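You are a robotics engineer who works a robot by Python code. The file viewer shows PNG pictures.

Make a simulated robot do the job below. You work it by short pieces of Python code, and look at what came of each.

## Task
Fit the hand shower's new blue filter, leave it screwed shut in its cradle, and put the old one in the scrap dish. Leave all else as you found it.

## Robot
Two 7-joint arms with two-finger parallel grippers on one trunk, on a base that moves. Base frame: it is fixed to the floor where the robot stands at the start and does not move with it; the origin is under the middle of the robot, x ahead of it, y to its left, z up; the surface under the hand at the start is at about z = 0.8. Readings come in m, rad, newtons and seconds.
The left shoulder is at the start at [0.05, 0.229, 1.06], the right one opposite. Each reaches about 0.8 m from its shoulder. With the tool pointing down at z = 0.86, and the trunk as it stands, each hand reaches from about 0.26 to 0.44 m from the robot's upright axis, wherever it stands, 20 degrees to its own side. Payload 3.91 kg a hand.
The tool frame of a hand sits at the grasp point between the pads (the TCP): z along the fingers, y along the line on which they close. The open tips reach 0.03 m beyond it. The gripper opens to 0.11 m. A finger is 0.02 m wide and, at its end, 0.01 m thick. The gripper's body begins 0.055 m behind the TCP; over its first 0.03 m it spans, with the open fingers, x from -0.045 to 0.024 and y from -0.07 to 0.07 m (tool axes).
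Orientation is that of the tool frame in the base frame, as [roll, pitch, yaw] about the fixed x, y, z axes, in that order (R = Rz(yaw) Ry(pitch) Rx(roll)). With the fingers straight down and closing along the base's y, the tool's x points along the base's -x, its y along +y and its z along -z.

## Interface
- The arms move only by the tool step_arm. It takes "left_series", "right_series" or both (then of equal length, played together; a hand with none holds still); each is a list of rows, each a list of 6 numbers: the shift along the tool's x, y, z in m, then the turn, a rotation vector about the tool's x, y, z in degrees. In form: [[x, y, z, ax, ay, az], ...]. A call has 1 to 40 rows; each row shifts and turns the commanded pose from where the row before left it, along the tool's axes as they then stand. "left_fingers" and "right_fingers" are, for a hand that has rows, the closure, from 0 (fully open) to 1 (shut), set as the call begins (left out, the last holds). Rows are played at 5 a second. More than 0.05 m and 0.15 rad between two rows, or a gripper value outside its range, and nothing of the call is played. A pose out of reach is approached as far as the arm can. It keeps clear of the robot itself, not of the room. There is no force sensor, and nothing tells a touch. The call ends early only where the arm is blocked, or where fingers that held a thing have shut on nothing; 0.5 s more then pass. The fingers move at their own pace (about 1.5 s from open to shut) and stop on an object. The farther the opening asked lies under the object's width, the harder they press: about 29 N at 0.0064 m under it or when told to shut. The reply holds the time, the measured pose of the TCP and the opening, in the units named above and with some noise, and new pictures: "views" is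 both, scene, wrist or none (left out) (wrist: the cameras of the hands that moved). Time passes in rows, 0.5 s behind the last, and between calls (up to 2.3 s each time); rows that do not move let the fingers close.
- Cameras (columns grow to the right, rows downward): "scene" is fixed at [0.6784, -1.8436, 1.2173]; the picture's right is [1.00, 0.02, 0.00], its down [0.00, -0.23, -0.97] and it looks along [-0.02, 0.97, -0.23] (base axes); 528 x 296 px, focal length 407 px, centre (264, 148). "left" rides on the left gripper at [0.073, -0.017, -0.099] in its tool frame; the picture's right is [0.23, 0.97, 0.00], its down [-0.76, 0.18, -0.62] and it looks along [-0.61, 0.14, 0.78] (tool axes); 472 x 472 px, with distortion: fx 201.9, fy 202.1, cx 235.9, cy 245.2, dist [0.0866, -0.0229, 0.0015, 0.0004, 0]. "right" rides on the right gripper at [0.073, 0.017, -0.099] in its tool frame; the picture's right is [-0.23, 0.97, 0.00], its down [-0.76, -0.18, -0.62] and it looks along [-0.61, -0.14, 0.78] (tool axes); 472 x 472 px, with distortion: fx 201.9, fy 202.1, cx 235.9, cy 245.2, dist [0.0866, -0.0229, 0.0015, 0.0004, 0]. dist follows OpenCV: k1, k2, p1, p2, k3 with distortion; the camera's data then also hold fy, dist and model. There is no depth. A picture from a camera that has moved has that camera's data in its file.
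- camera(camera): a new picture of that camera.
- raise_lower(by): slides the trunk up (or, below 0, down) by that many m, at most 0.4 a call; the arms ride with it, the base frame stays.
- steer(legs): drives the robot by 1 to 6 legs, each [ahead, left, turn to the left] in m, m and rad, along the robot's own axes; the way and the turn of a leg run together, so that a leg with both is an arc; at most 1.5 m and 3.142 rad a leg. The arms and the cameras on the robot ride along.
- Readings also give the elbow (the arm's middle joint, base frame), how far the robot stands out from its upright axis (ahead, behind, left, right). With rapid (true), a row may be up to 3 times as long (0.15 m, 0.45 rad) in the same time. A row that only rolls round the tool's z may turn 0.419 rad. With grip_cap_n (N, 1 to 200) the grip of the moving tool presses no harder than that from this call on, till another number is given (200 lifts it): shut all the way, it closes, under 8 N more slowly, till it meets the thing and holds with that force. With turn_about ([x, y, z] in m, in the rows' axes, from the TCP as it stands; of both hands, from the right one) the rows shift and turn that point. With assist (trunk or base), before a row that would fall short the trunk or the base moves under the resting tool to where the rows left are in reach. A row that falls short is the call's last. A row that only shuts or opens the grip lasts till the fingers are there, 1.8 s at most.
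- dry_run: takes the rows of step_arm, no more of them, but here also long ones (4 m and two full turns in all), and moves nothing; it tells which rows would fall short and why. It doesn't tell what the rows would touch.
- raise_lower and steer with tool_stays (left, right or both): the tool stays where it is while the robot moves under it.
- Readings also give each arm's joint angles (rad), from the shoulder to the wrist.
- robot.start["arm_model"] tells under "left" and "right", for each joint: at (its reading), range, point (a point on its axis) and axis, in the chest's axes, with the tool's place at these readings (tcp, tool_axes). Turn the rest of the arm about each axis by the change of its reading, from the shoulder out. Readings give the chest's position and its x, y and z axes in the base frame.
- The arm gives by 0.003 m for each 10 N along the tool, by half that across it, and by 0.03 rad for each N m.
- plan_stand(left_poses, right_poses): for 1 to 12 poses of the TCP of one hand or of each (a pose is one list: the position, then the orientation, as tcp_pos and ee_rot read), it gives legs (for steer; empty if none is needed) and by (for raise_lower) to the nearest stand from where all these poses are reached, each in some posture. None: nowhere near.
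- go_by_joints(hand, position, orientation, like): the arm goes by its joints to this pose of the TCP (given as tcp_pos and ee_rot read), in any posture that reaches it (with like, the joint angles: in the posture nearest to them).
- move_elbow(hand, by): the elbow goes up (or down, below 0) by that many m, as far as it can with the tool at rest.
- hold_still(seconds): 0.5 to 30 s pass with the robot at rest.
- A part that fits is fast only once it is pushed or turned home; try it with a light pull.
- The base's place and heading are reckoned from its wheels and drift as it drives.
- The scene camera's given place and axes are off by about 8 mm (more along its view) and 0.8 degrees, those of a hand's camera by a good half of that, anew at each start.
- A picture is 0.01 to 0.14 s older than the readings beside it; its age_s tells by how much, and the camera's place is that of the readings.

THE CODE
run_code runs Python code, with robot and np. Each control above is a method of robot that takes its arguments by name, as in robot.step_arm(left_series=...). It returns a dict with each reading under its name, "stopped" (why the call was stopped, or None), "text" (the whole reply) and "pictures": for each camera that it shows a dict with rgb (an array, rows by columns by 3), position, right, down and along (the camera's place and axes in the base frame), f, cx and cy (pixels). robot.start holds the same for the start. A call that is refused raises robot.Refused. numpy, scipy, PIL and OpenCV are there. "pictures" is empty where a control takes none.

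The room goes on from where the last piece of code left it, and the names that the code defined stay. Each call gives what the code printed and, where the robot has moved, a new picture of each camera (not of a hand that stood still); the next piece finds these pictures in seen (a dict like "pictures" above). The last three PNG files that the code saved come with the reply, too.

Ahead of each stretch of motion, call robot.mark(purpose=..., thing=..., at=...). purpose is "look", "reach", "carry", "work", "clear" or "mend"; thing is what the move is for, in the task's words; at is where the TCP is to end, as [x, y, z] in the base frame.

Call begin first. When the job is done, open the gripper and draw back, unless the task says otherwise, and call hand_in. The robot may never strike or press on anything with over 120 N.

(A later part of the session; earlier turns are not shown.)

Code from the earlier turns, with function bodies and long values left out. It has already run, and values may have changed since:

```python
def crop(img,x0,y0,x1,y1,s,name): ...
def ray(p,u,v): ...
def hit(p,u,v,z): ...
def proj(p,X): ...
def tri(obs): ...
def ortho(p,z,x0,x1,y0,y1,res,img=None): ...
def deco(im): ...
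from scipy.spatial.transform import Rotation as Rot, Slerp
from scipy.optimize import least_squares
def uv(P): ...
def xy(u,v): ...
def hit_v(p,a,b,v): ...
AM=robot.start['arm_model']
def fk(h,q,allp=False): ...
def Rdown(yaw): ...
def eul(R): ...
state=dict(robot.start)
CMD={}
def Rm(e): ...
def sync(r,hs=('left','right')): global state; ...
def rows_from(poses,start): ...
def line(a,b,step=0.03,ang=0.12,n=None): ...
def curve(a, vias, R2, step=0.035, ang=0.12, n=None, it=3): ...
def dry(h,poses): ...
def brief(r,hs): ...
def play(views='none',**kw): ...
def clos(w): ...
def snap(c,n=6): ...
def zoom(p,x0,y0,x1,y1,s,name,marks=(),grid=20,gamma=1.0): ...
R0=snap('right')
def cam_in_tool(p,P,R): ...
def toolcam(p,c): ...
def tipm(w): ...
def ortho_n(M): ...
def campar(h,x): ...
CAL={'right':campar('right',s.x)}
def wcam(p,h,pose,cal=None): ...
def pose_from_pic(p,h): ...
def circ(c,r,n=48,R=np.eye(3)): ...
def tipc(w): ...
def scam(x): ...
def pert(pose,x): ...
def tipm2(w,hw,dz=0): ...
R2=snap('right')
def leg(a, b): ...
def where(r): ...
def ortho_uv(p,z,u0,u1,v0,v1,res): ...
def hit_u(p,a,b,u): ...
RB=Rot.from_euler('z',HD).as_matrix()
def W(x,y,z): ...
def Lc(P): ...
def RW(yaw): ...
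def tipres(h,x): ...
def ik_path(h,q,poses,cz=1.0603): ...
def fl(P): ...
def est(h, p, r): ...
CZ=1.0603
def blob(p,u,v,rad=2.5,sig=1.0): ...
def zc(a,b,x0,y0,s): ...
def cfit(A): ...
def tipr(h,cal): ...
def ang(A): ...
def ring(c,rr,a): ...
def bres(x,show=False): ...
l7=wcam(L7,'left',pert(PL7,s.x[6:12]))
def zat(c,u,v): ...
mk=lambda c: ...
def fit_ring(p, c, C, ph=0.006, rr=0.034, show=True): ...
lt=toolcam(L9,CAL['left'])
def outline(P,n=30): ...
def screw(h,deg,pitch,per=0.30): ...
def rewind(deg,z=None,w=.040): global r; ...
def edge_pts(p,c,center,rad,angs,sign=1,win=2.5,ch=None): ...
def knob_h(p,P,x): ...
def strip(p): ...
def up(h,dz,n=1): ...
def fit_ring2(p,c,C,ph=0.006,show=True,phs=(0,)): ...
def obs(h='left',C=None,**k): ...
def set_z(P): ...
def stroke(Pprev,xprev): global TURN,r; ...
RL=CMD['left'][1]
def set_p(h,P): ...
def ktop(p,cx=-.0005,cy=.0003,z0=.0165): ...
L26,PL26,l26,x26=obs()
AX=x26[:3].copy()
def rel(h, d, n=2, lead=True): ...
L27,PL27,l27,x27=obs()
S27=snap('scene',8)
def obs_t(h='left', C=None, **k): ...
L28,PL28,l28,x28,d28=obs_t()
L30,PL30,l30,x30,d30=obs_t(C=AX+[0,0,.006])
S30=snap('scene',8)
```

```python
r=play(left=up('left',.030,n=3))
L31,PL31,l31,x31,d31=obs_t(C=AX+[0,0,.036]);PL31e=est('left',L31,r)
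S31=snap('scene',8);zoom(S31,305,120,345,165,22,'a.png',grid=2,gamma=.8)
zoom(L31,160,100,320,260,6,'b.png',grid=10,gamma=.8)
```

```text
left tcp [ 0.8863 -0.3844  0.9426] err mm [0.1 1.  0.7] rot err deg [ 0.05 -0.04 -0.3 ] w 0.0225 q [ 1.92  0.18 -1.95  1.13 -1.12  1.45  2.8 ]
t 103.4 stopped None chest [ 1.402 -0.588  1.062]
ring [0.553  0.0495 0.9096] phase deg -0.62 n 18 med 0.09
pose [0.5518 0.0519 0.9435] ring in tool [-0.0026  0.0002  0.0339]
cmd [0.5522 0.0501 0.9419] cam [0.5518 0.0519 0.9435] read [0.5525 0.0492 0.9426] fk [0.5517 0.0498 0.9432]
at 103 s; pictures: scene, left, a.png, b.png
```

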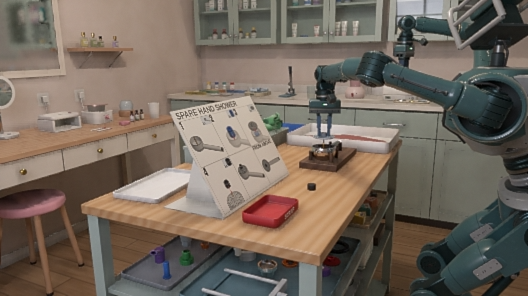

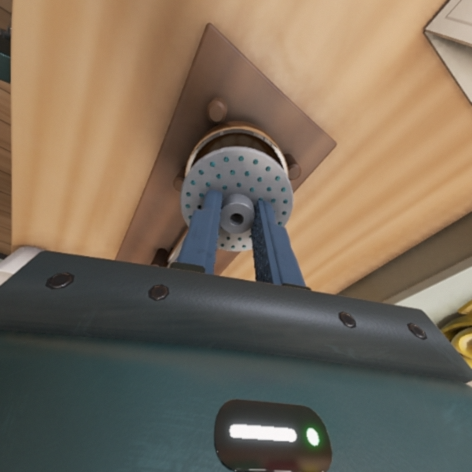

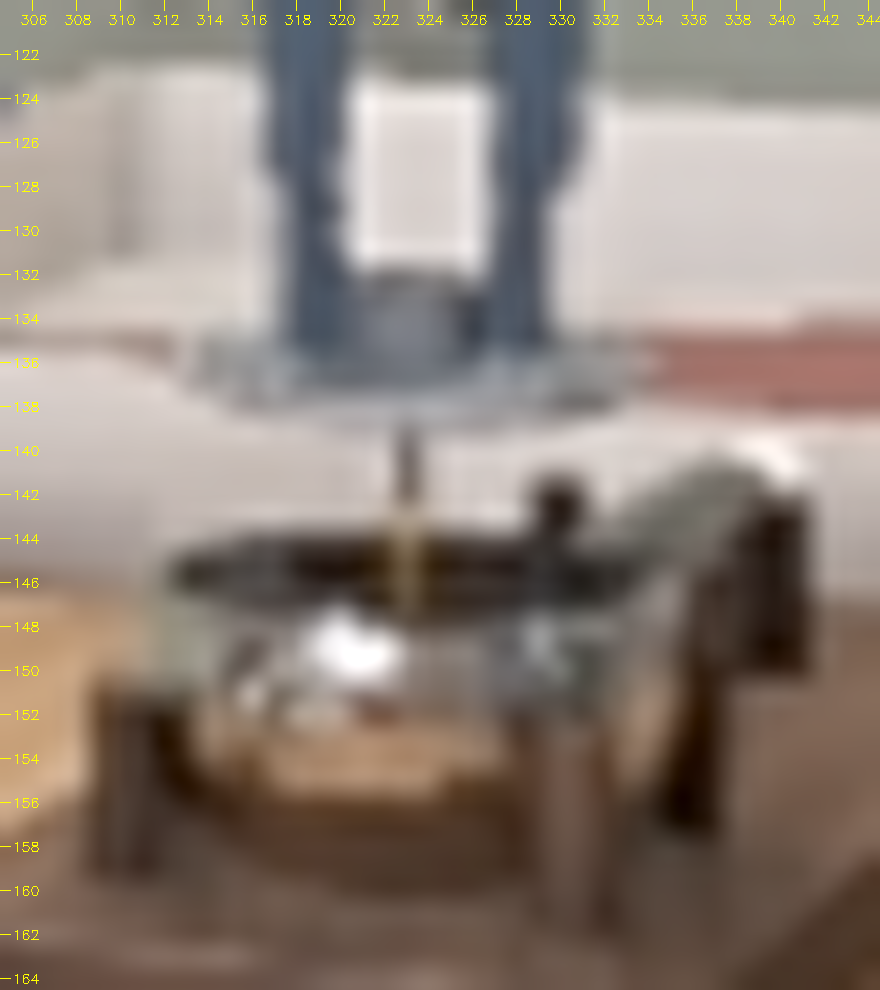

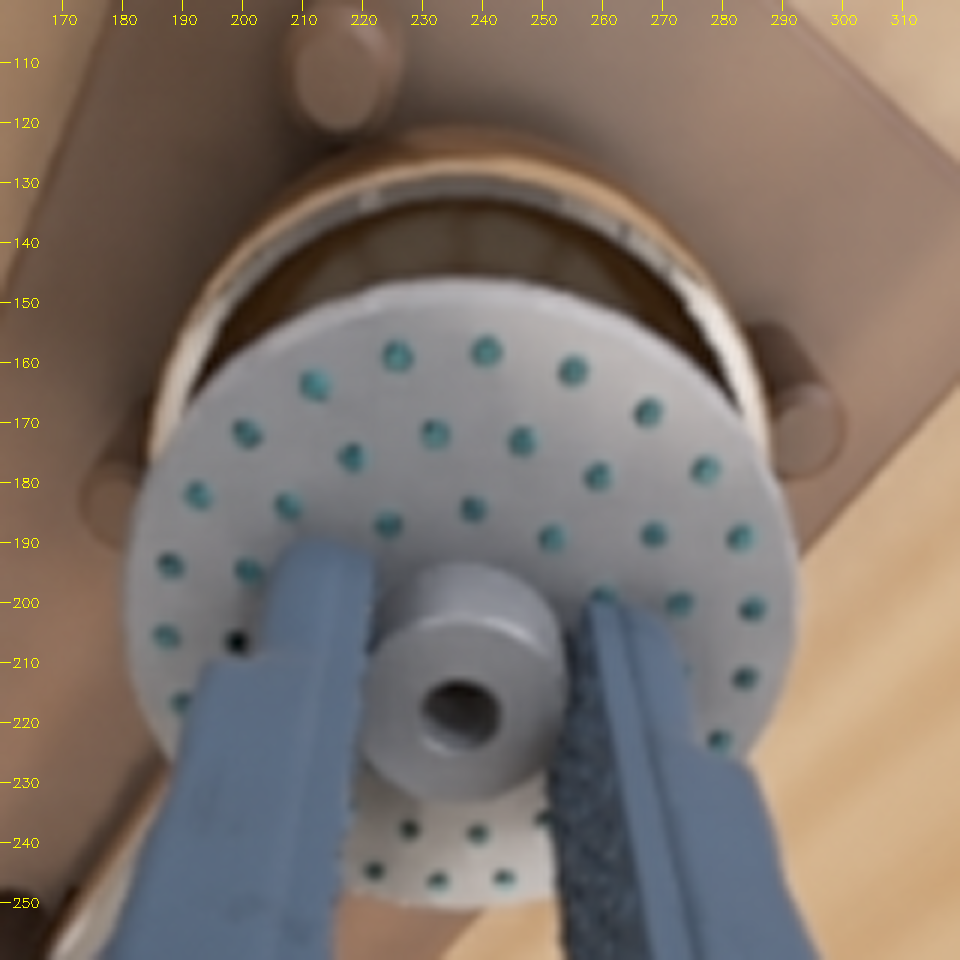

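```python
def curve(a,vias,R2,step=0.035,ang=0.13,n=None,it=3):
    P,R=a;pts=np.array([P]+[np.array(v,float) for v in vias])
    for _ in range(it):
        if len(pts)<3: break
        q=[pts[0]]
        for i in range(len(pts)-1):
            if i>0:q.append(.75*pts[i]+.25*pts[i+1])
            if i<len(pts)-2:q.append(.25*pts[i]+.75*pts[i+1])
        q.append(pts[-1]);pts=np.array(q)
    s=np.r_[0,np.cumsum(np.linalg.norm(np.diff(pts,axis=0),axis=1))]
    rv=Rot.from_matrix(R.T@R2).as_rotvec()
    if n is None: n=max(3,int(np.ceil(1.45*max(s[-1]/step,np.linalg.norm(rv)/ang))))
    out=[]
    for i in range(1,n+1):
        t=i/n;t=0.1*t+0.9*(3*t*t-2*t**3)
        out.append((np.array([np.interp(t*s[-1],s,pts[:,k]) for k in range(3)]),R@Rot.from_rotvec(rv*t).as_matrix()))
    return out
PP=np.array([0.50,0.205])
r=play(left=curve(CMD['left'],[W(.535,.10,.952),W(*PP,.94),W(*PP,.844)],RL))
L32=snap('left');PL32=est('left',L32,r)
S32=snap('scene',8);zoom(S32,285,150,345,200,16,'c.png',grid=5,gamma=.8)
```

```text
left tcp [ 0.863  -0.5459  0.8448] err mm [-0.4  1.3  0.8] rot err deg [ 0.05 -0.04 -0.3 ] w 0.0225 q [ 1.89  0.66 -2.11  1.61 -1.32  1.23  2.78]
t 105.9 stopped None chest [ 1.402 -0.588  1.059]
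cmd [0.5   0.205 0.844] cam [0.4994 0.2064 0.8467] read [0.501  0.204  0.8448] fk [0.4996 0.2053 0.8455]
at 106 s; pictures: scene, left, c.png
```

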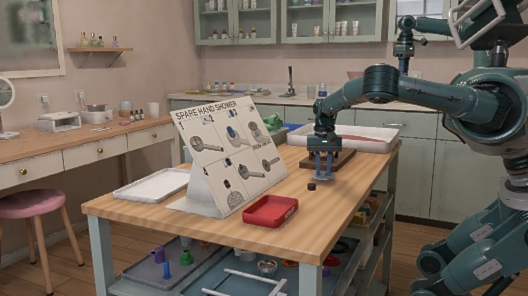

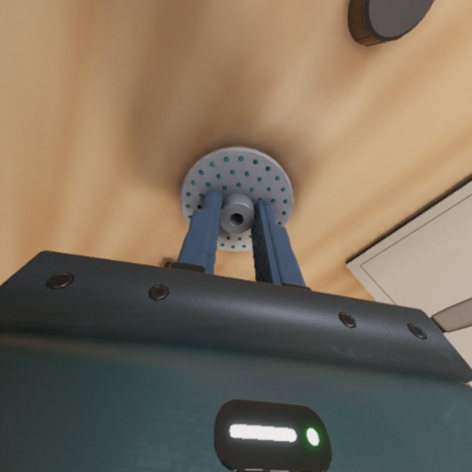

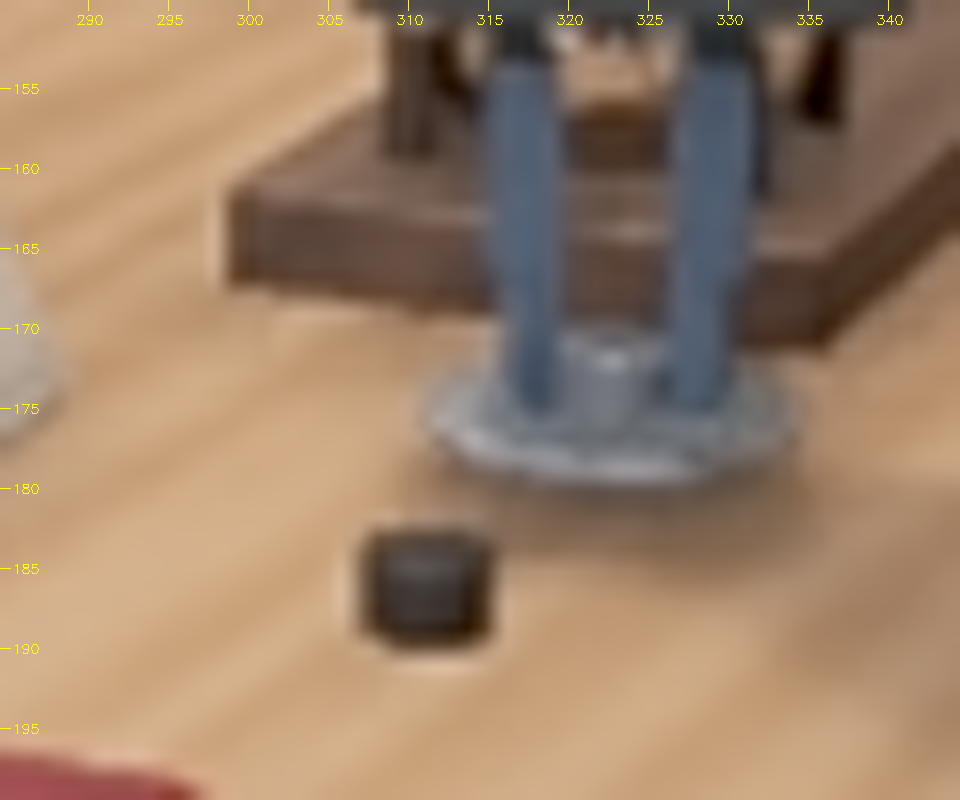

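```python
r=play(left=up('left',-.0075,n=2))
PPc=np.array([PP[0]+.0012,PP[1]-.0024,.8035])
L33,PL33,l33,x33,d33=obs_t(C=PPc);PLATE_DOWN=CMD['left']
robot.mark(purpose='clear',thing='face plate of the hand shower',at=fl(CMD['left'][0]))
r=play(left=[CMD['left']],left_fingers=clos(.047))
L34,PL34,l34,x34,d34=obs_t(C=PPc)
robot.mark(purpose='reach',thing='old filter',at=fl(W(*AX[:2],.88)))
r=play(left=curve(CMD['left'],[W(*PP,.93),W(.535,.10,.955),W(*AX[:2],.95),W(*AX[:2],.93)],RL))
L35=snap('left');PL35=est('left',L35,r)
zoom(L35,160,100,320,260,7,'b.png',grid=10,gamma=.6)
```

```text
left tcp [ 0.8652 -0.5469  0.8364] err mm [ 1.8  0.3 -0.1] rot err deg [ 0.05 -0.04 -0.3 ] w 0.0225 q [ 1.88  0.66 -2.11  1.61 -1.33  1.22  2.79]
t 106.6 stopped None chest [ 1.402 -0.588  1.059]
ring [0.5004 0.2026 0.8058] phase deg -0.7 n 18 med 0.08
pose [0.4992 0.205  0.8397] ring in tool [-0.0026  0.0002  0.034 ]
left tcp [ 0.8653 -0.5469  0.8363] err mm [ 1.9  0.3 -0.2] rot err deg [ 0.05 -0.04 -0.3 ] w 0.0464 q [ 1.88  0.66 -2.11  1.61 -1.33  1.22  2.79]
t 107.4 stopped None chest [ 1.402 -0.588  1.059]
ring [0.5002 0.2025 0.8038] phase deg -0.54 n 18 med 0.09
pose [0.4991 0.2049 0.8397] ring in tool [-0.0026  0.0002  0.0359]
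left tcp [ 0.8862 -0.3822  0.9318] err mm [-0.2  0.5  1.8] rot err deg [ 0.04 -0.15 -0.3 ] w 0.0464 q [ 1.9   0.17 -1.96  1.13 -1.13  1.43  2.8 ]
t 110.1 stopped None chest [ 1.401 -0.587  1.061]
cmd [0.5533 0.0476 0.93  ] cam [0.5521 0.0481 0.9323] read [0.5536 0.0473 0.9318] fk [0.5518 0.0477 0.9302]
at 110 s; pictures: scene, left, b.png
```

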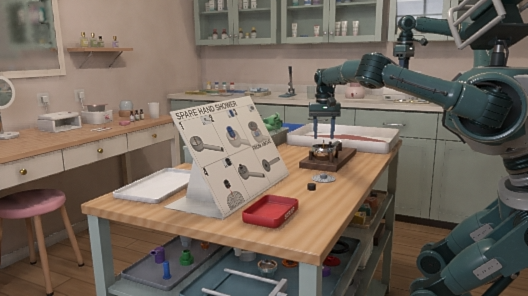

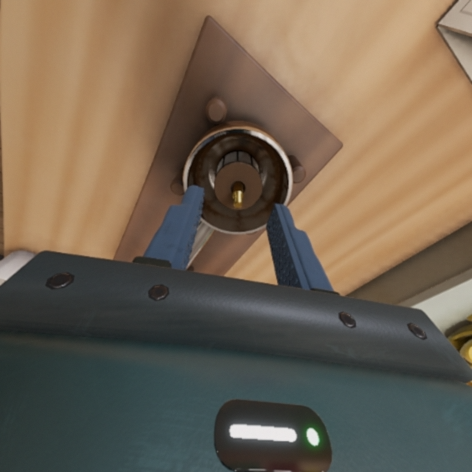

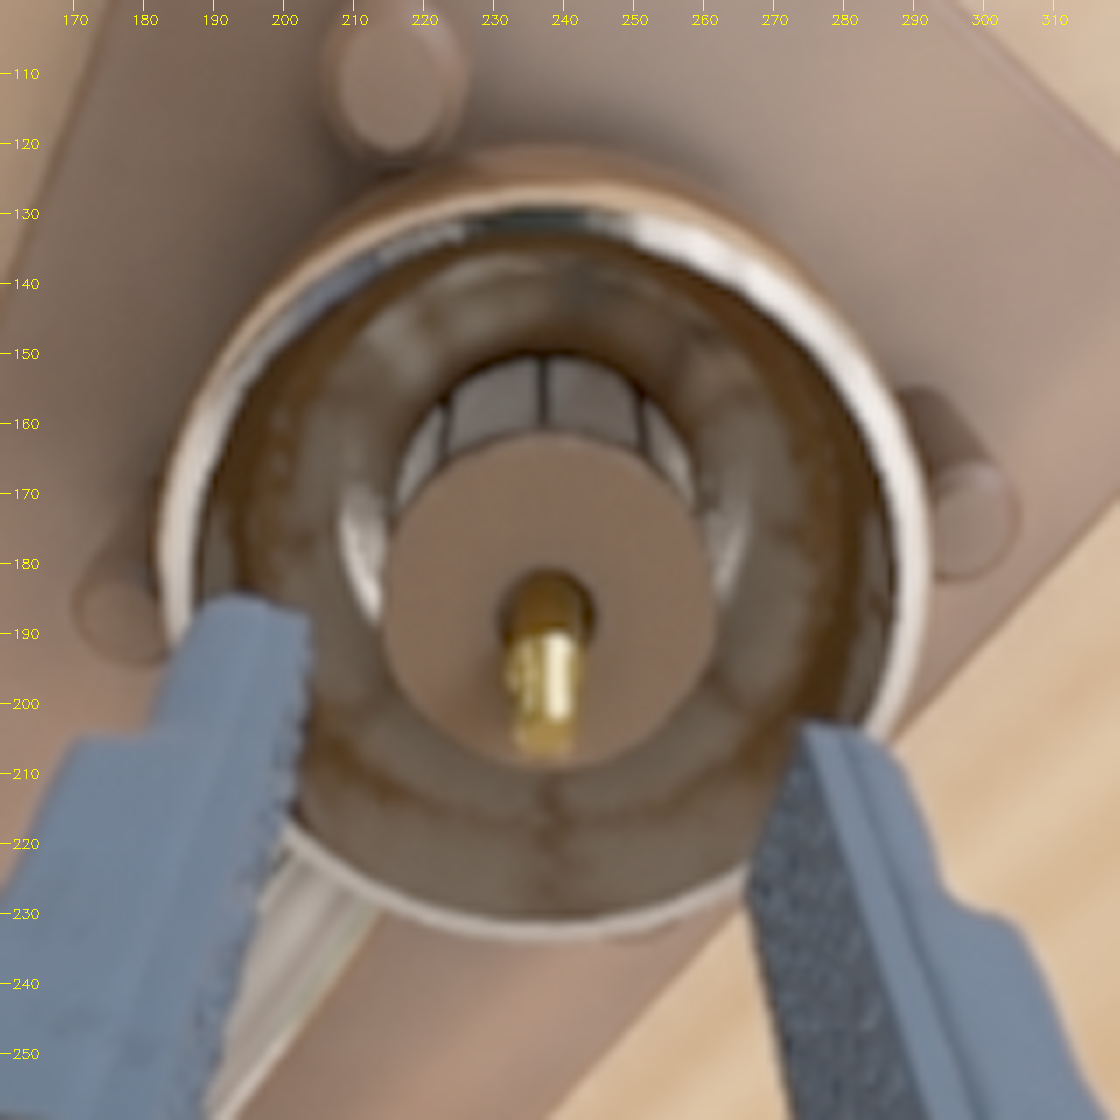

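```python
def fit_circle(p,c,C,rad,angs,sign,ch=None,free='xyz',win=2.5,show=True):
    x=np.r_[C,rad].astype(float);idx=['xyzr'.index(k) for k in free]
    for w in(win,1.5):
        q,st=edge_pts(p,c,x[:3],x[3],angs,sign,w,ch);ok=st>max(1.0,.2*np.median(st))
        def f(y):
            z=x.copy();z[idx]=y
            return [(np.linalg.norm(hit(c,*k,z[2])[:2]-z[:2])-z[3])*1e3 for k in q[ok]]
        s=least_squares(f,x[idx],loss='cauchy',f_scale=.15,x_scale=.001);x[idx]=s.x
    if show: print('circle mm',np.round(x*1e3,2),'n',ok.sum(),'med',round(np.median(np.abs(s.fun)),3))
    return x,q[ok]
L35=snap('left')
A360=np.radians(np.arange(0,360,6))
xf,qf=fit_circle(L35,lt,[-.0005,.001,.068],.0191,A360,-1,ch=[1,0,-1])
xf2,qf=fit_circle(L35,lt,[-.0005,.001,.068],.0191,A360,-1,ch=[1,0,0])
ARIM=np.radians(np.r_[np.arange(-85,-25,5),np.arange(10,85,5),np.arange(150,215,5)])
xr,qr=fit_circle(L35,lt,[-.0005,.001,.0608],.0405,ARIM,1,free='xyr')
print('L26');xr26,_=fit_circle(L26,lt,[.0026,.0017,.0516],.0405,ARIM,1,free='xyr',win=1.5)
print('L28');xr28,_=fit_circle(L28,lt,[-.0026,.0002,.0341],.0405,ARIM,1,free='xyr',win=1.5)
ct=toolcam(R0,CAL['right'])
print('new filter in right hand');xn,qn=fit_circle(R2,ct,[0,.0005,.0138],.0191,np.radians(np.arange(80,281,6)),-1,ch=[-1,0,1],free='xyr')
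zoom(L35,160,100,320,260,7,'b.png',grid=10,gamma=.6,marks=[proj(lt,circ(xf[:3],xf[3])),proj(lt,circ(xf[:3]+[0,0,.032],xf[3])),proj(lt,circ(xr[:3],xr[3])),qr])
```

```text
circle mm [ 2.09  0.47 60.92 19.1 ] n 60 med 0.178
circle mm [ 2.34  0.69 60.47 19.1 ] n 57 med 0.131
circle mm [-0.25  0.75 60.8  39.99] n 40 med 0.074
L26
circle mm [ 2.64  1.75 51.6  40.25] n 37 med 0.113
L28
circle mm [-2.75  0.23 34.1  40.3 ] n 36 med 0.093
new filter in right hand
circle mm [-0.16  0.58 13.8  19.2 ] n 34 med 0.044
at 110 s; pictures: b.png
```

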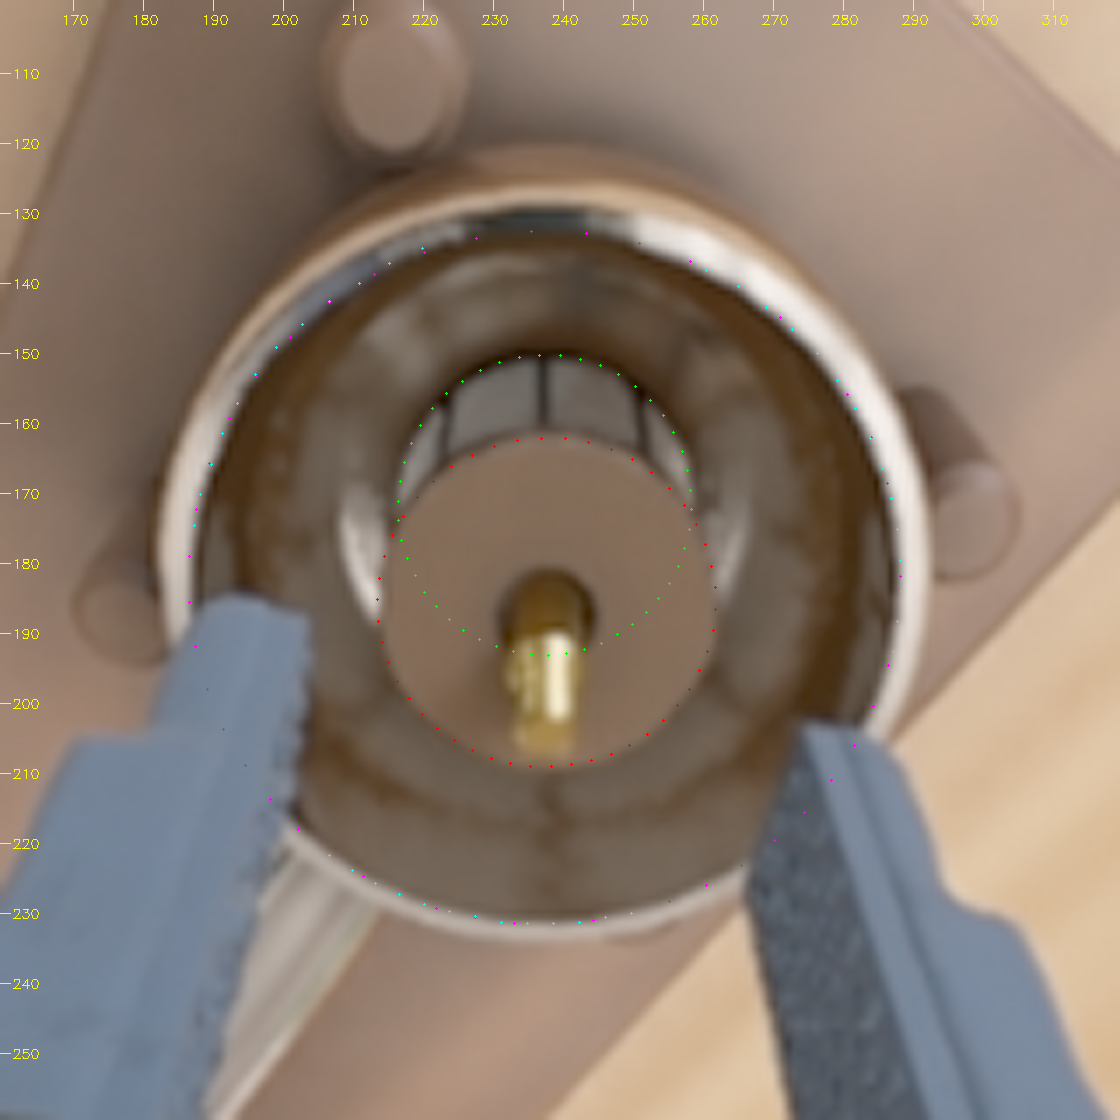

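```python
P_=CMD['left'][0]+RL@np.array([-.0002,.0004,0])
r=play(left=curve(CMD['left'],[P_-[0,0,.02],P_-[0,0,.048]],RL,n=5))
L36=snap('left');PL36=est('left',L36,r)
xf,qf=fit_circle(L36,lt,[-.0005,.0005,.018],.0197,np.radians(np.r_[np.arange(-70,70,6),np.arange(120,240,6)]),-1,ch=[1,0,0])
zoom(L36,150,130,330,290,6,'b.png',grid=10,gamma=.6,marks=[proj(lt,circ(xf[:3],xf[3]))])
S36=snap('scene',8);zoom(S36,305,120,345,165,22,'a.png',grid=2,gamma=.8)
```

```text
left tcp [ 0.8855 -0.3813  0.884 ] err mm [-0.5  1.1  2. ] rot err deg [ 0.05 -0.04 -0.3 ] w 0.0464 q [ 1.83  0.17 -1.99  1.14 -1.17  1.35  2.81]
t 111.6 stopped None chest [ 1.401 -0.587  1.061]
cmd [0.5537 0.0476 0.882 ] cam [0.5534 0.0491 0.885 ] read [0.5546 0.0468 0.884 ] fk [0.5538 0.0479 0.8825]
circle mm [ 1.65 -0.42 17.53 19.7 ] n 38 med 0.072
at 112 s; pictures: scene, left, b.png, a.png
```

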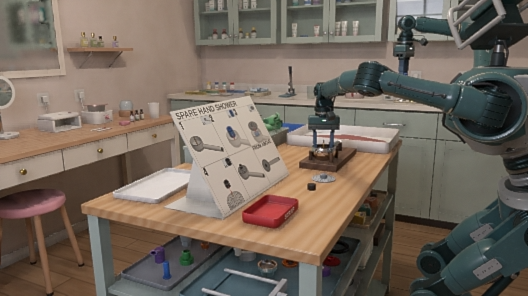

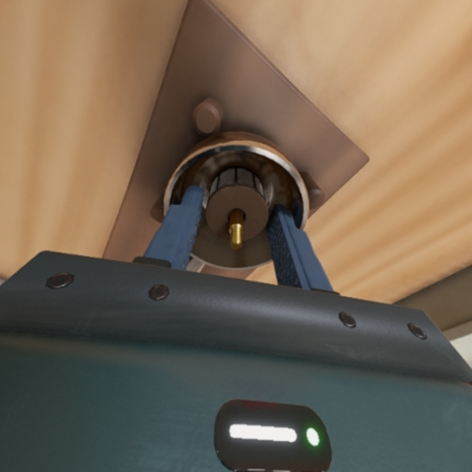

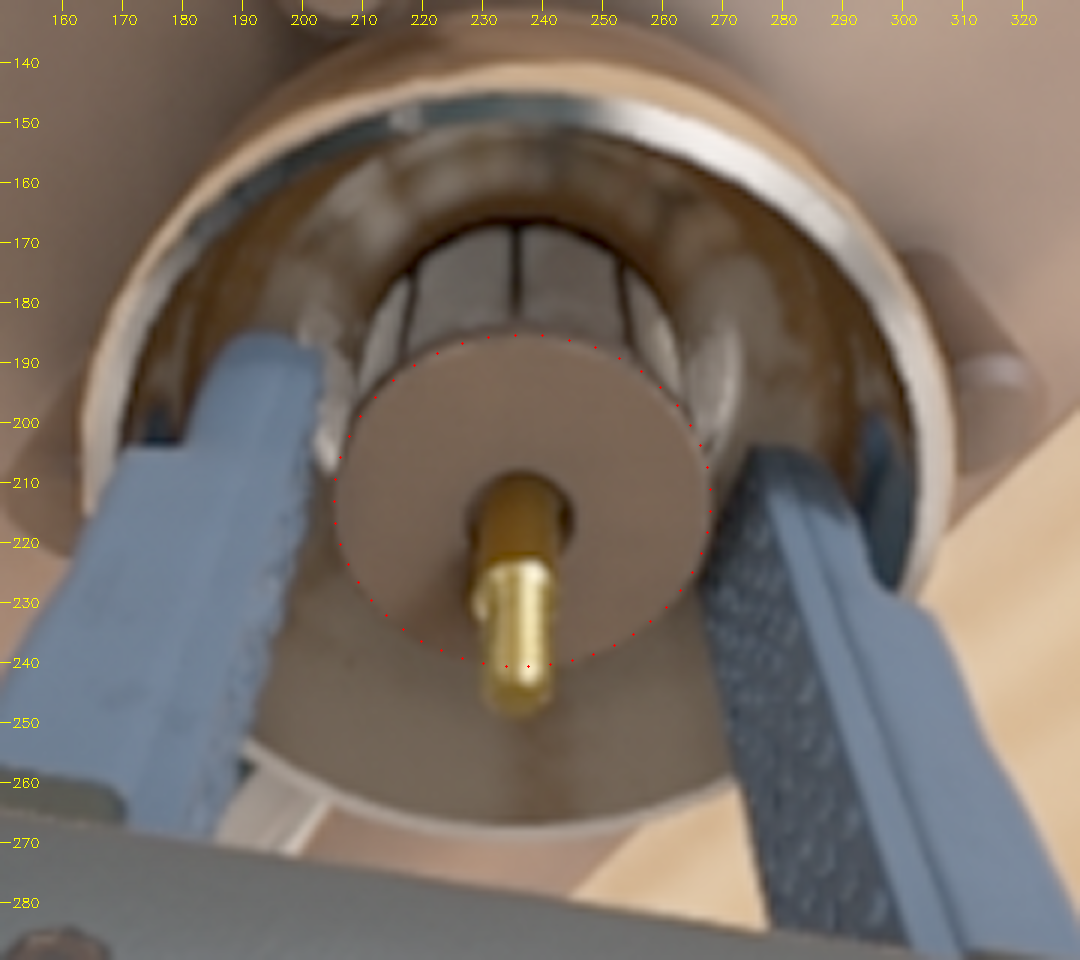

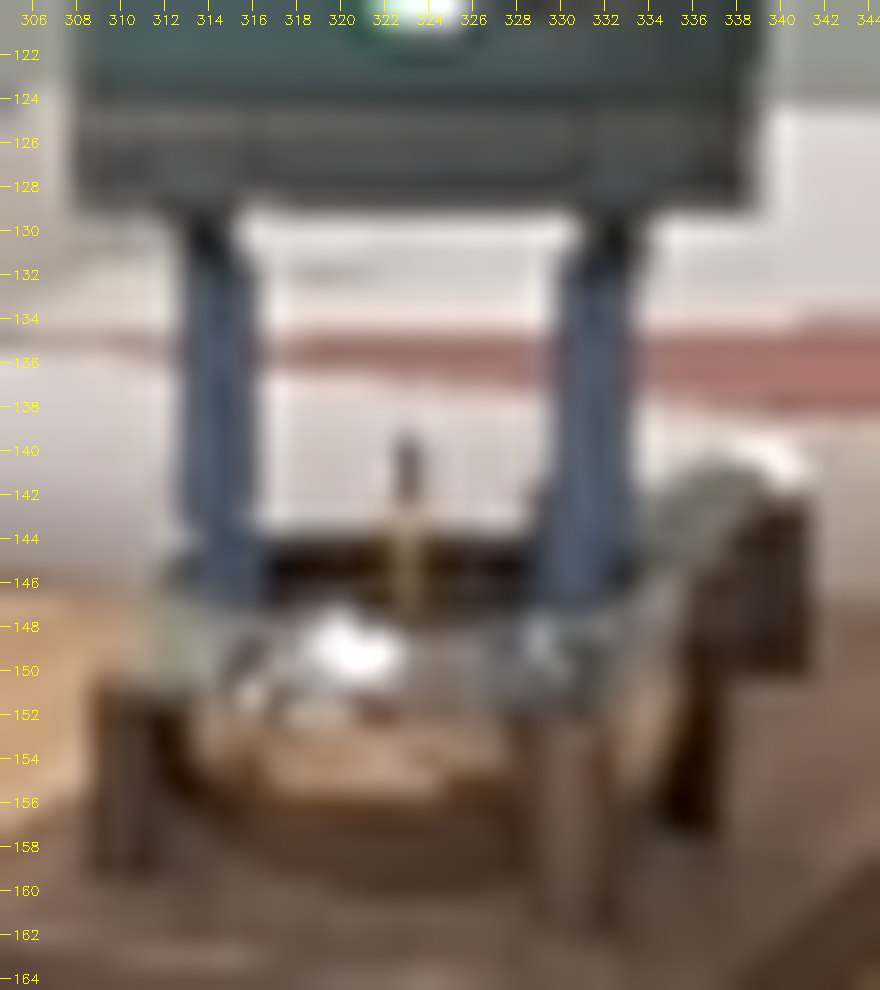

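```python
xr36,_=fit_circle(L36,lt,[.001,-.0004,.0127],.0403,np.radians(np.r_[np.arange(-85,-25,5),np.arange(10,85,5),np.arange(155,210,5)]),1,free='xyz')
r=play(left=[CMD['left']],left_fingers=1.0)
DISH=np.array([0.512,0.505])
robot.mark(purpose='carry',thing='old filter',at=fl(W(*DISH,.856)))
r=play(left=up('left',.008,n=2))
L37=snap('left');PL37=est('left',L37,r)
xf,qf=fit_circle(L37,lt,[.001,.0005,.018],.0197,np.radians(np.r_[np.arange(-70,70,6),np.arange(120,240,6)]),-1,ch=[1,0,0])
zoom(L37,150,120,330,280,6,'b.png',grid=10,gamma=.6,marks=[proj(lt,circ(xf[:3],xf[3])),proj(lt,circ(xr36[:3]+[0,0,.008],xr36[3]))])
S37=snap('scene',8);zoom(S37,305,120,345,165,22,'a.png',grid=2,gamma=.8)
```

```text
circle mm [ 0.43 -0.68 13.27 40.3 ] n 33 med 0.053
left tcp [ 0.886  -0.3811  0.8839] err mm [0.  1.3 1.9] rot err deg [ 0.04 -0.15 -0.3 ] w 0.0386 q [ 1.83  0.17 -1.99  1.14 -1.17  1.35  2.81]
t 112.5 stopped None chest [ 1.401 -0.587  1.061]
left tcp [ 0.8856 -0.3834  0.8901] err mm [-0.4 -1.   0.1] rot err deg [ 0.04 -0.15 -0.3 ] w 0.0386 q [ 1.84  0.17 -1.98  1.14 -1.17  1.36  2.81]
t 113.3 stopped None chest [ 1.401 -0.587  1.061]
cmd [0.5537 0.0476 0.89  ] cam [0.5527 0.0486 0.8915] read [0.5536 0.0486 0.8901] fk [0.5525 0.0474 0.8904]
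circle mm [ 2.24  0.07 16.21 19.7 ] n 42 med 0.065
at 113 s; pictures: scene, left, b.png, a.png
```

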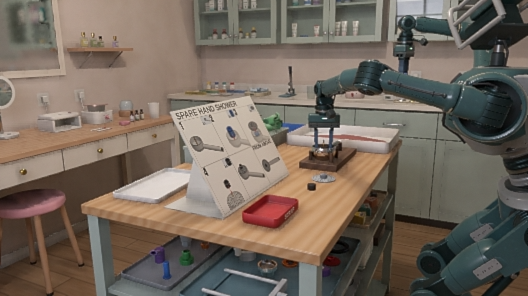

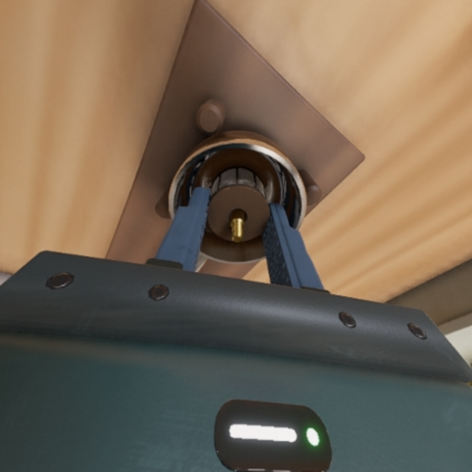

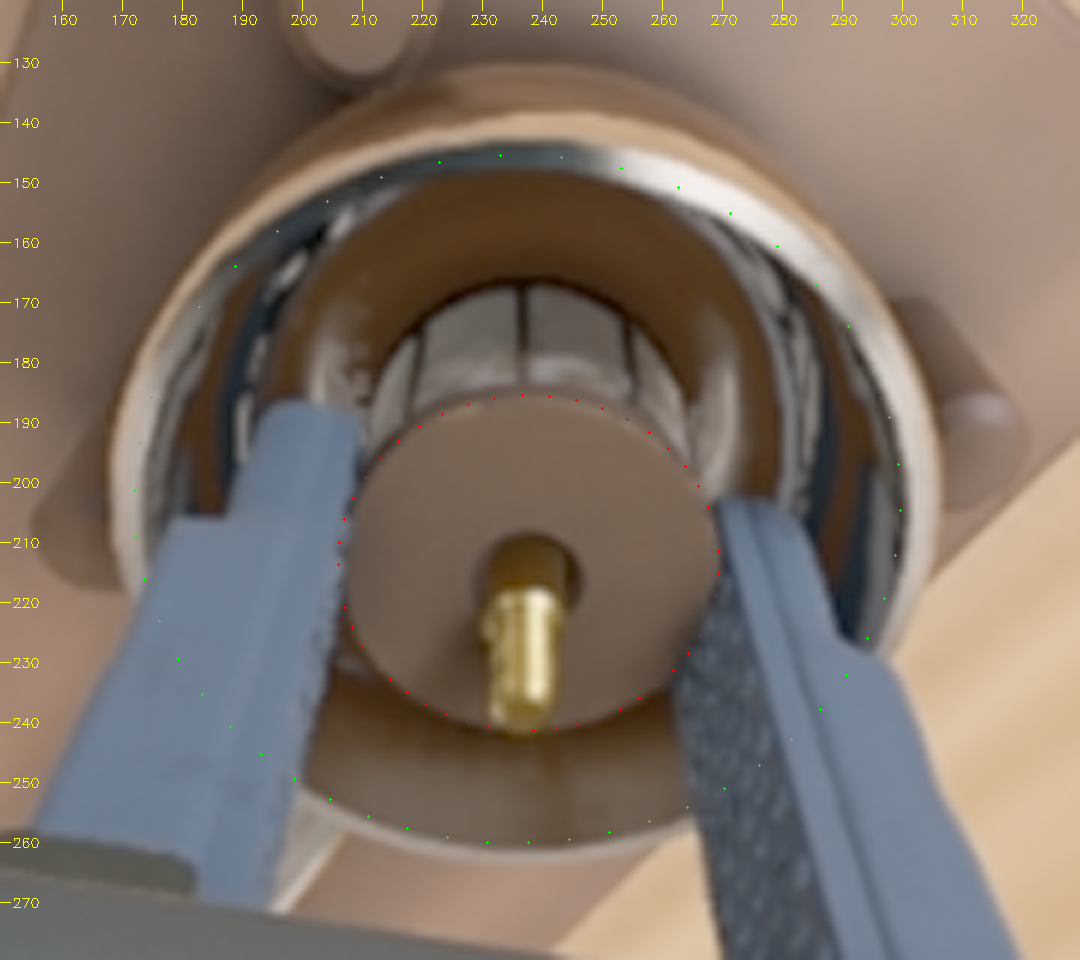

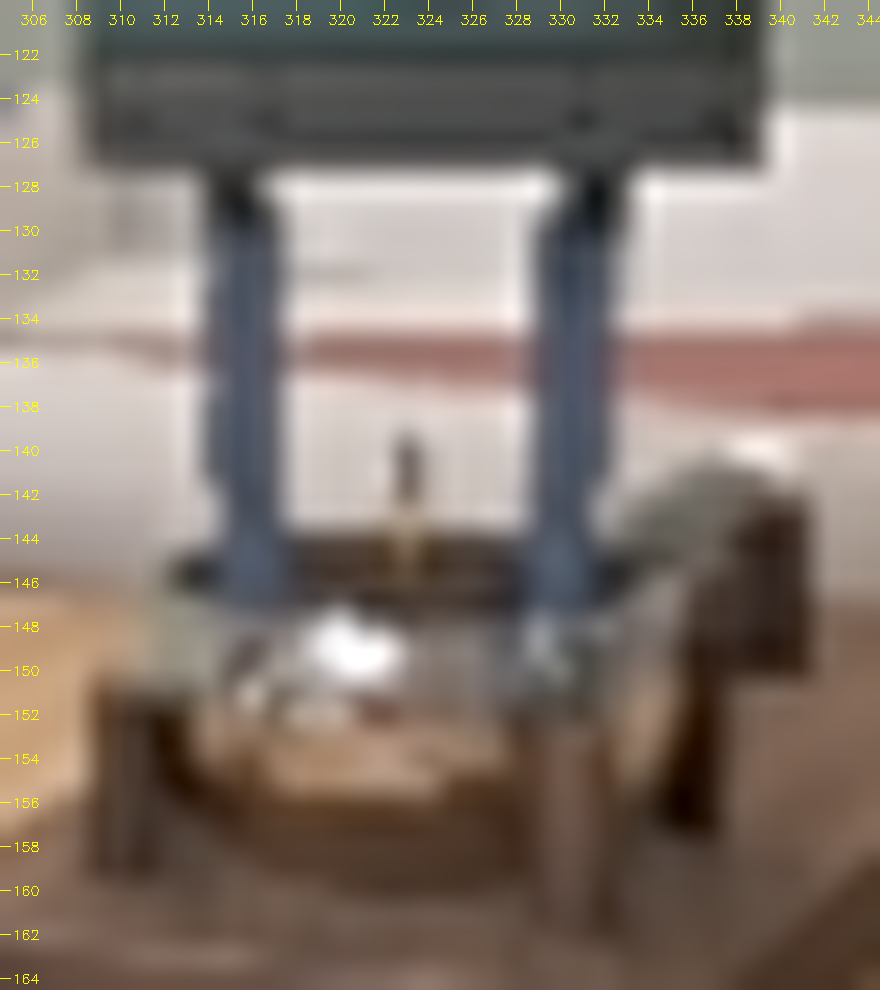

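```python
DISH=np.array([0.522,0.552])
robot.mark(purpose='carry',thing='old filter',at=fl(W(*DISH,.856)))
r=play(left=curve(CMD['left'],[CMD['left'][0]+[0,0,.072]],RL,n=7))
L38=snap('left');PL38=est('left',L38,r)
zoom(L38,150,100,330,260,6,'b.png',grid=10,gamma=.6)
S38=snap('scene',8);zoom(S38,305,120,345,165,22,'a.png',grid=2,gamma=.8)
print([Lc(hit(l7,a,b,z)) for a,b,z in((423,244,.8),(451,214,.8),(429,251,.826))])
for yaw in(-0.2,0.3,0.8):
    pr=curve(CMD['right'],[W(.50,-.08,1.05),W(*AX[:2],1.01),W(*AX[:2],.965)],RW(yaw))
    print(len(pr),ik_path('right',state['right_joint angles'],pr));dry('right',pr+[(W(*AX[:2],.878),RW(yaw))])
pl=curve(CMD['left'],[W(.53,.3,.97),W(*DISH,.95),W(*DISH,.895)],RL);print(len(pl));dry('left',pl+[(W(*DISH,.853),RL)])
```

```text
left tcp [ 0.885  -0.3812  0.9638] err mm [-1.   1.2  1.8] rot err deg [ 0.04 -0.15 -0.3 ] w 0.0386 q [ 1.94  0.16 -1.93  1.08 -1.11  1.5   2.78]
t 115.6 stopped None chest [ 1.401 -0.587  1.061]
cmd [0.5537 0.0476 0.962 ] cam [0.5537 0.0487 0.9642] read [0.5551 0.0469 0.9638] fk [0.5537 0.0478 0.9621]
[array([0.5723, 0.4887, 0.8   ]), array([0.4842, 0.4804, 0.8   ]), array([0.5746, 0.4859, 0.826 ])]
22 [-1.1519  2.5656  1.3219  1.7301  1.8942 -1.2186  1.3032]
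right hand would fall short: row 12, 13, 14, 15, 16, 17, 18, 19, 20, 21, 22, 23 (row 12: joint 2 at its end (1 is at the shoulder); short by 0.03 m and 0.0 rad; the last pose is in reach with the trunk moved by 0.2 m; with assist the robot looks for a place from which the rows are in reach)
22 [-1.1519  2.5656  1.3219  1.73    1.8942 -1.2186  0.8031]
right hand would fall short: row 12, 13, 14, 15, 16, 17, 18, 19, 20, 21, 22, 23 (row 12: joint 2 at its end (1 is at the shoulder); short by 0.03 m and 0.035 rad; the last pose is in reach with the trunk moved by 0.2 m; with assist the robot looks for a place from which the rows are in reach)
22 [-1.1519  2.5656  1.3219  1.73    1.8942 -1.2186  0.3032]
right hand would fall short: row 12, 13, 14, 15, 16, 17, 18, 19, 20, 21, 22, 23 (row 12: joint 1, 2 at its end (1 is at the shoulder); short by 0.03 m and 0.052 rad; the last pose is in reach with the trunk moved by 0.2 m; with assist the robot looks for a place from which the rows are in reach)
23
every row is in reach
at 116 s; pictures: scene, left, b.png, a.png
```

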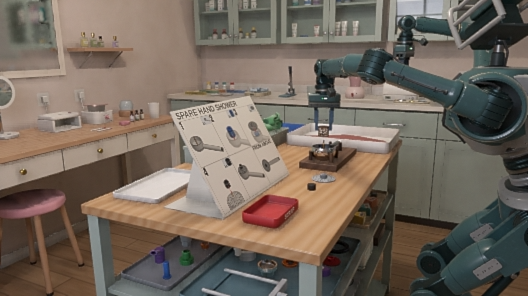

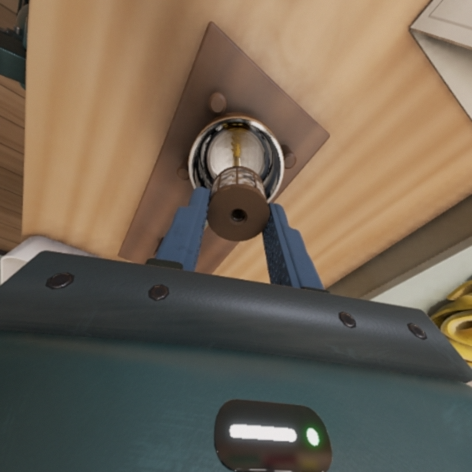

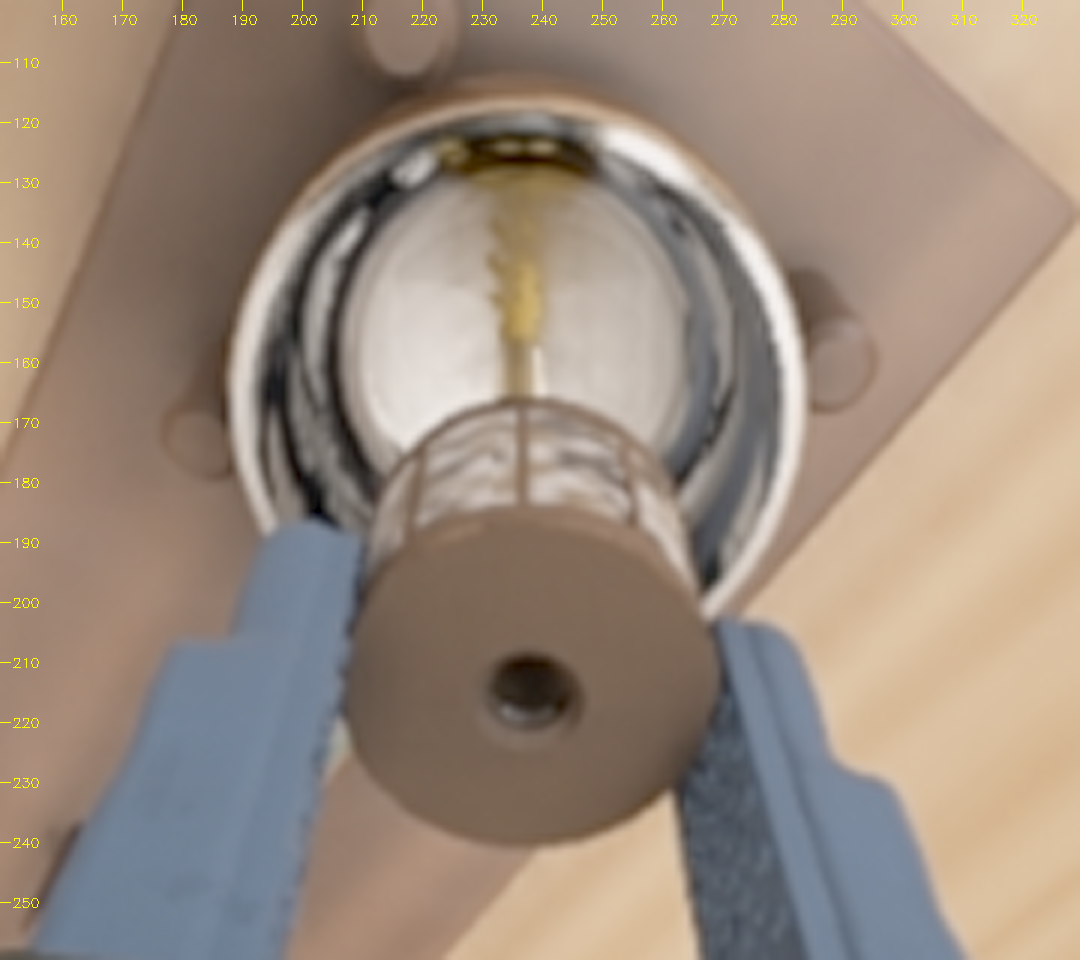

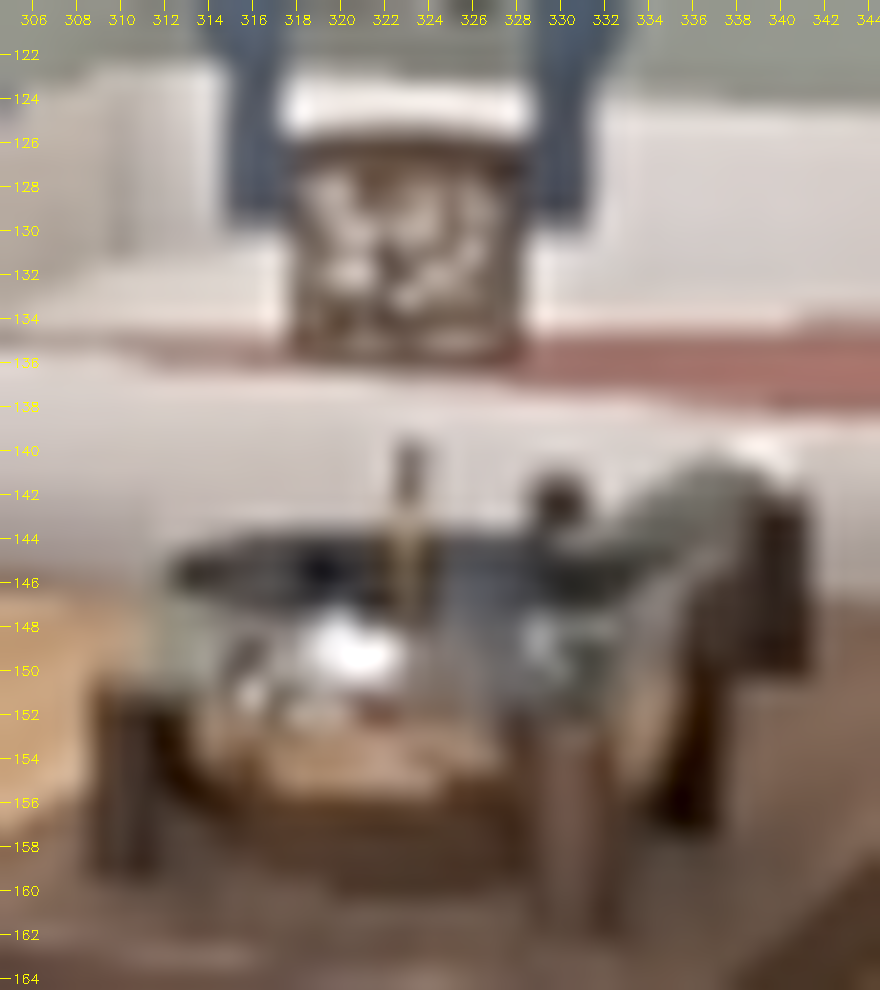

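```python
pl=curve(CMD['left'],[W(.53,.3,.97),W(*DISH,.95),W(*DISH,.89)],RL,step=.042)
r=play(left=pl)
L39=snap('left');PL39=est('left',L39,r);l39=wcam(L39,'left',PL39)
zoom(L39,100,40,400,300,4,'b.png',grid=20,marks=[proj(l39,circ(W(*DISH,.804),.0195)),proj(l39,outline(np.array([W(.475,.485,.826),W(.575,.485,.826),W(.575,.63,.826),W(.475,.63,.826)])))])
# right arm posture for the head
def ik(h,P,R,q0,wt=.3):
    rg=np.array(AM[h]['range']);Pl=Lc(P)-[0,0,CZ];Rl=RB.T@R;q0=np.array(q0,float)
    def f(x):
        p_,r_=fk(h,x);return np.r_[(p_-Pl)*300,Rot.from_matrix(r_@Rl.T).as_rotvec()*100,(x-q0)*wt]
    return least_squares(f,q0,bounds=(rg[:,0],rg[:,1])).x
qa=np.array(state['right_joint angles'])
for yaw in(0,0.6):
  for z in(1.0,.878):
    qb=ik('right',W(*AX[:2],z),RW(yaw),[1.75,0.1,-1.7,1.0,1.4,-1.55,0.5]);print(yaw,z,qb,fk('right',qb,True)[2][3])
qb=ik('right',W(*AX[:2],1.0),RW(.6),[1.75,0.1,-1.7,1.0,1.4,-1.55,0.5])
for t in np.linspace(0,1,9):
    P,R,ps=fk('right',qa+(qb-qa)*t,True);print(P+[0,0,CZ],R[:,2],ps[3])
```

```text
left tcp [ 0.6859 -0.8471  0.8889] err mm [-2.4  0.5 -1.1] rot err deg [ 0.04 -0.15 -0.3 ] w 0.0386 q [ 1.86  0.97 -2.11  0.83 -1.24  1.46  1.74]
t 119.8 stopped None chest [ 1.401 -0.587  1.06 ]
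cmd [0.522 0.552 0.89 ] cam [0.5229 0.553  0.8894] read [0.5244 0.5526 0.8889] fk [0.5229 0.553  0.8882]
0 1.0 [ 1.7949 -0.1577 -1.4946  0.6765  1.6797 -1.7678  0.8535] [ 0.3451 -0.1608  0.0688]
0 0.878 [ 1.5919 -0.0945 -1.5835  0.8305  1.5961 -1.574   0.9249] [ 0.3566 -0.18    0.0062]
0.6 1.0 [ 1.7913 -0.1582 -1.4848  0.6762  1.6694 -1.7715  0.2537] [ 0.3453 -0.1606  0.0679]
0.6 0.878 [ 1.5907 -0.0946 -1.5808  0.8302  1.5933 -1.5753  0.3247] [ 0.3566 -0.1799  0.0059]
[ 0.3489 -0.3801  1.1291] [-0.0001  0.0033 -1.    ] [ 0.0648 -0.4626  0.2042]
[ 0.3496 -0.4634  1.0975] [ 0.1295  0.2613 -0.9565] [ 0.0403 -0.5145  0.122 ]
[ 0.3713 -0.4975  1.0276] [ 0.1869  0.4868 -0.8533] [ 0.0563 -0.5379  0.0316]
[ 0.4215 -0.4692  0.9537] [ 0.1475  0.6587 -0.7378] [ 0.1101 -0.5305 -0.0441]
[ 0.4849 -0.3849  0.9064] [ 0.0207  0.7476 -0.6638] [ 0.188  -0.4933 -0.0871]
[ 0.5371 -0.267   0.8965] [-0.1417  0.7234 -0.6757] [ 0.2693 -0.4302 -0.089 ]
[ 0.5634 -0.1435  0.9161] [-0.2514  0.5724 -0.7805] [ 0.3319 -0.348  -0.0533]
[ 0.5654 -0.0361  0.9522] [-0.2175  0.3128 -0.9246] [ 0.3594 -0.2551  0.0058]
[0.5533 0.0476 1.    ] [ 0.  0. -1.] [ 0.3453 -0.1606  0.0679]
at 120 s; pictures: scene, left, b.png
```

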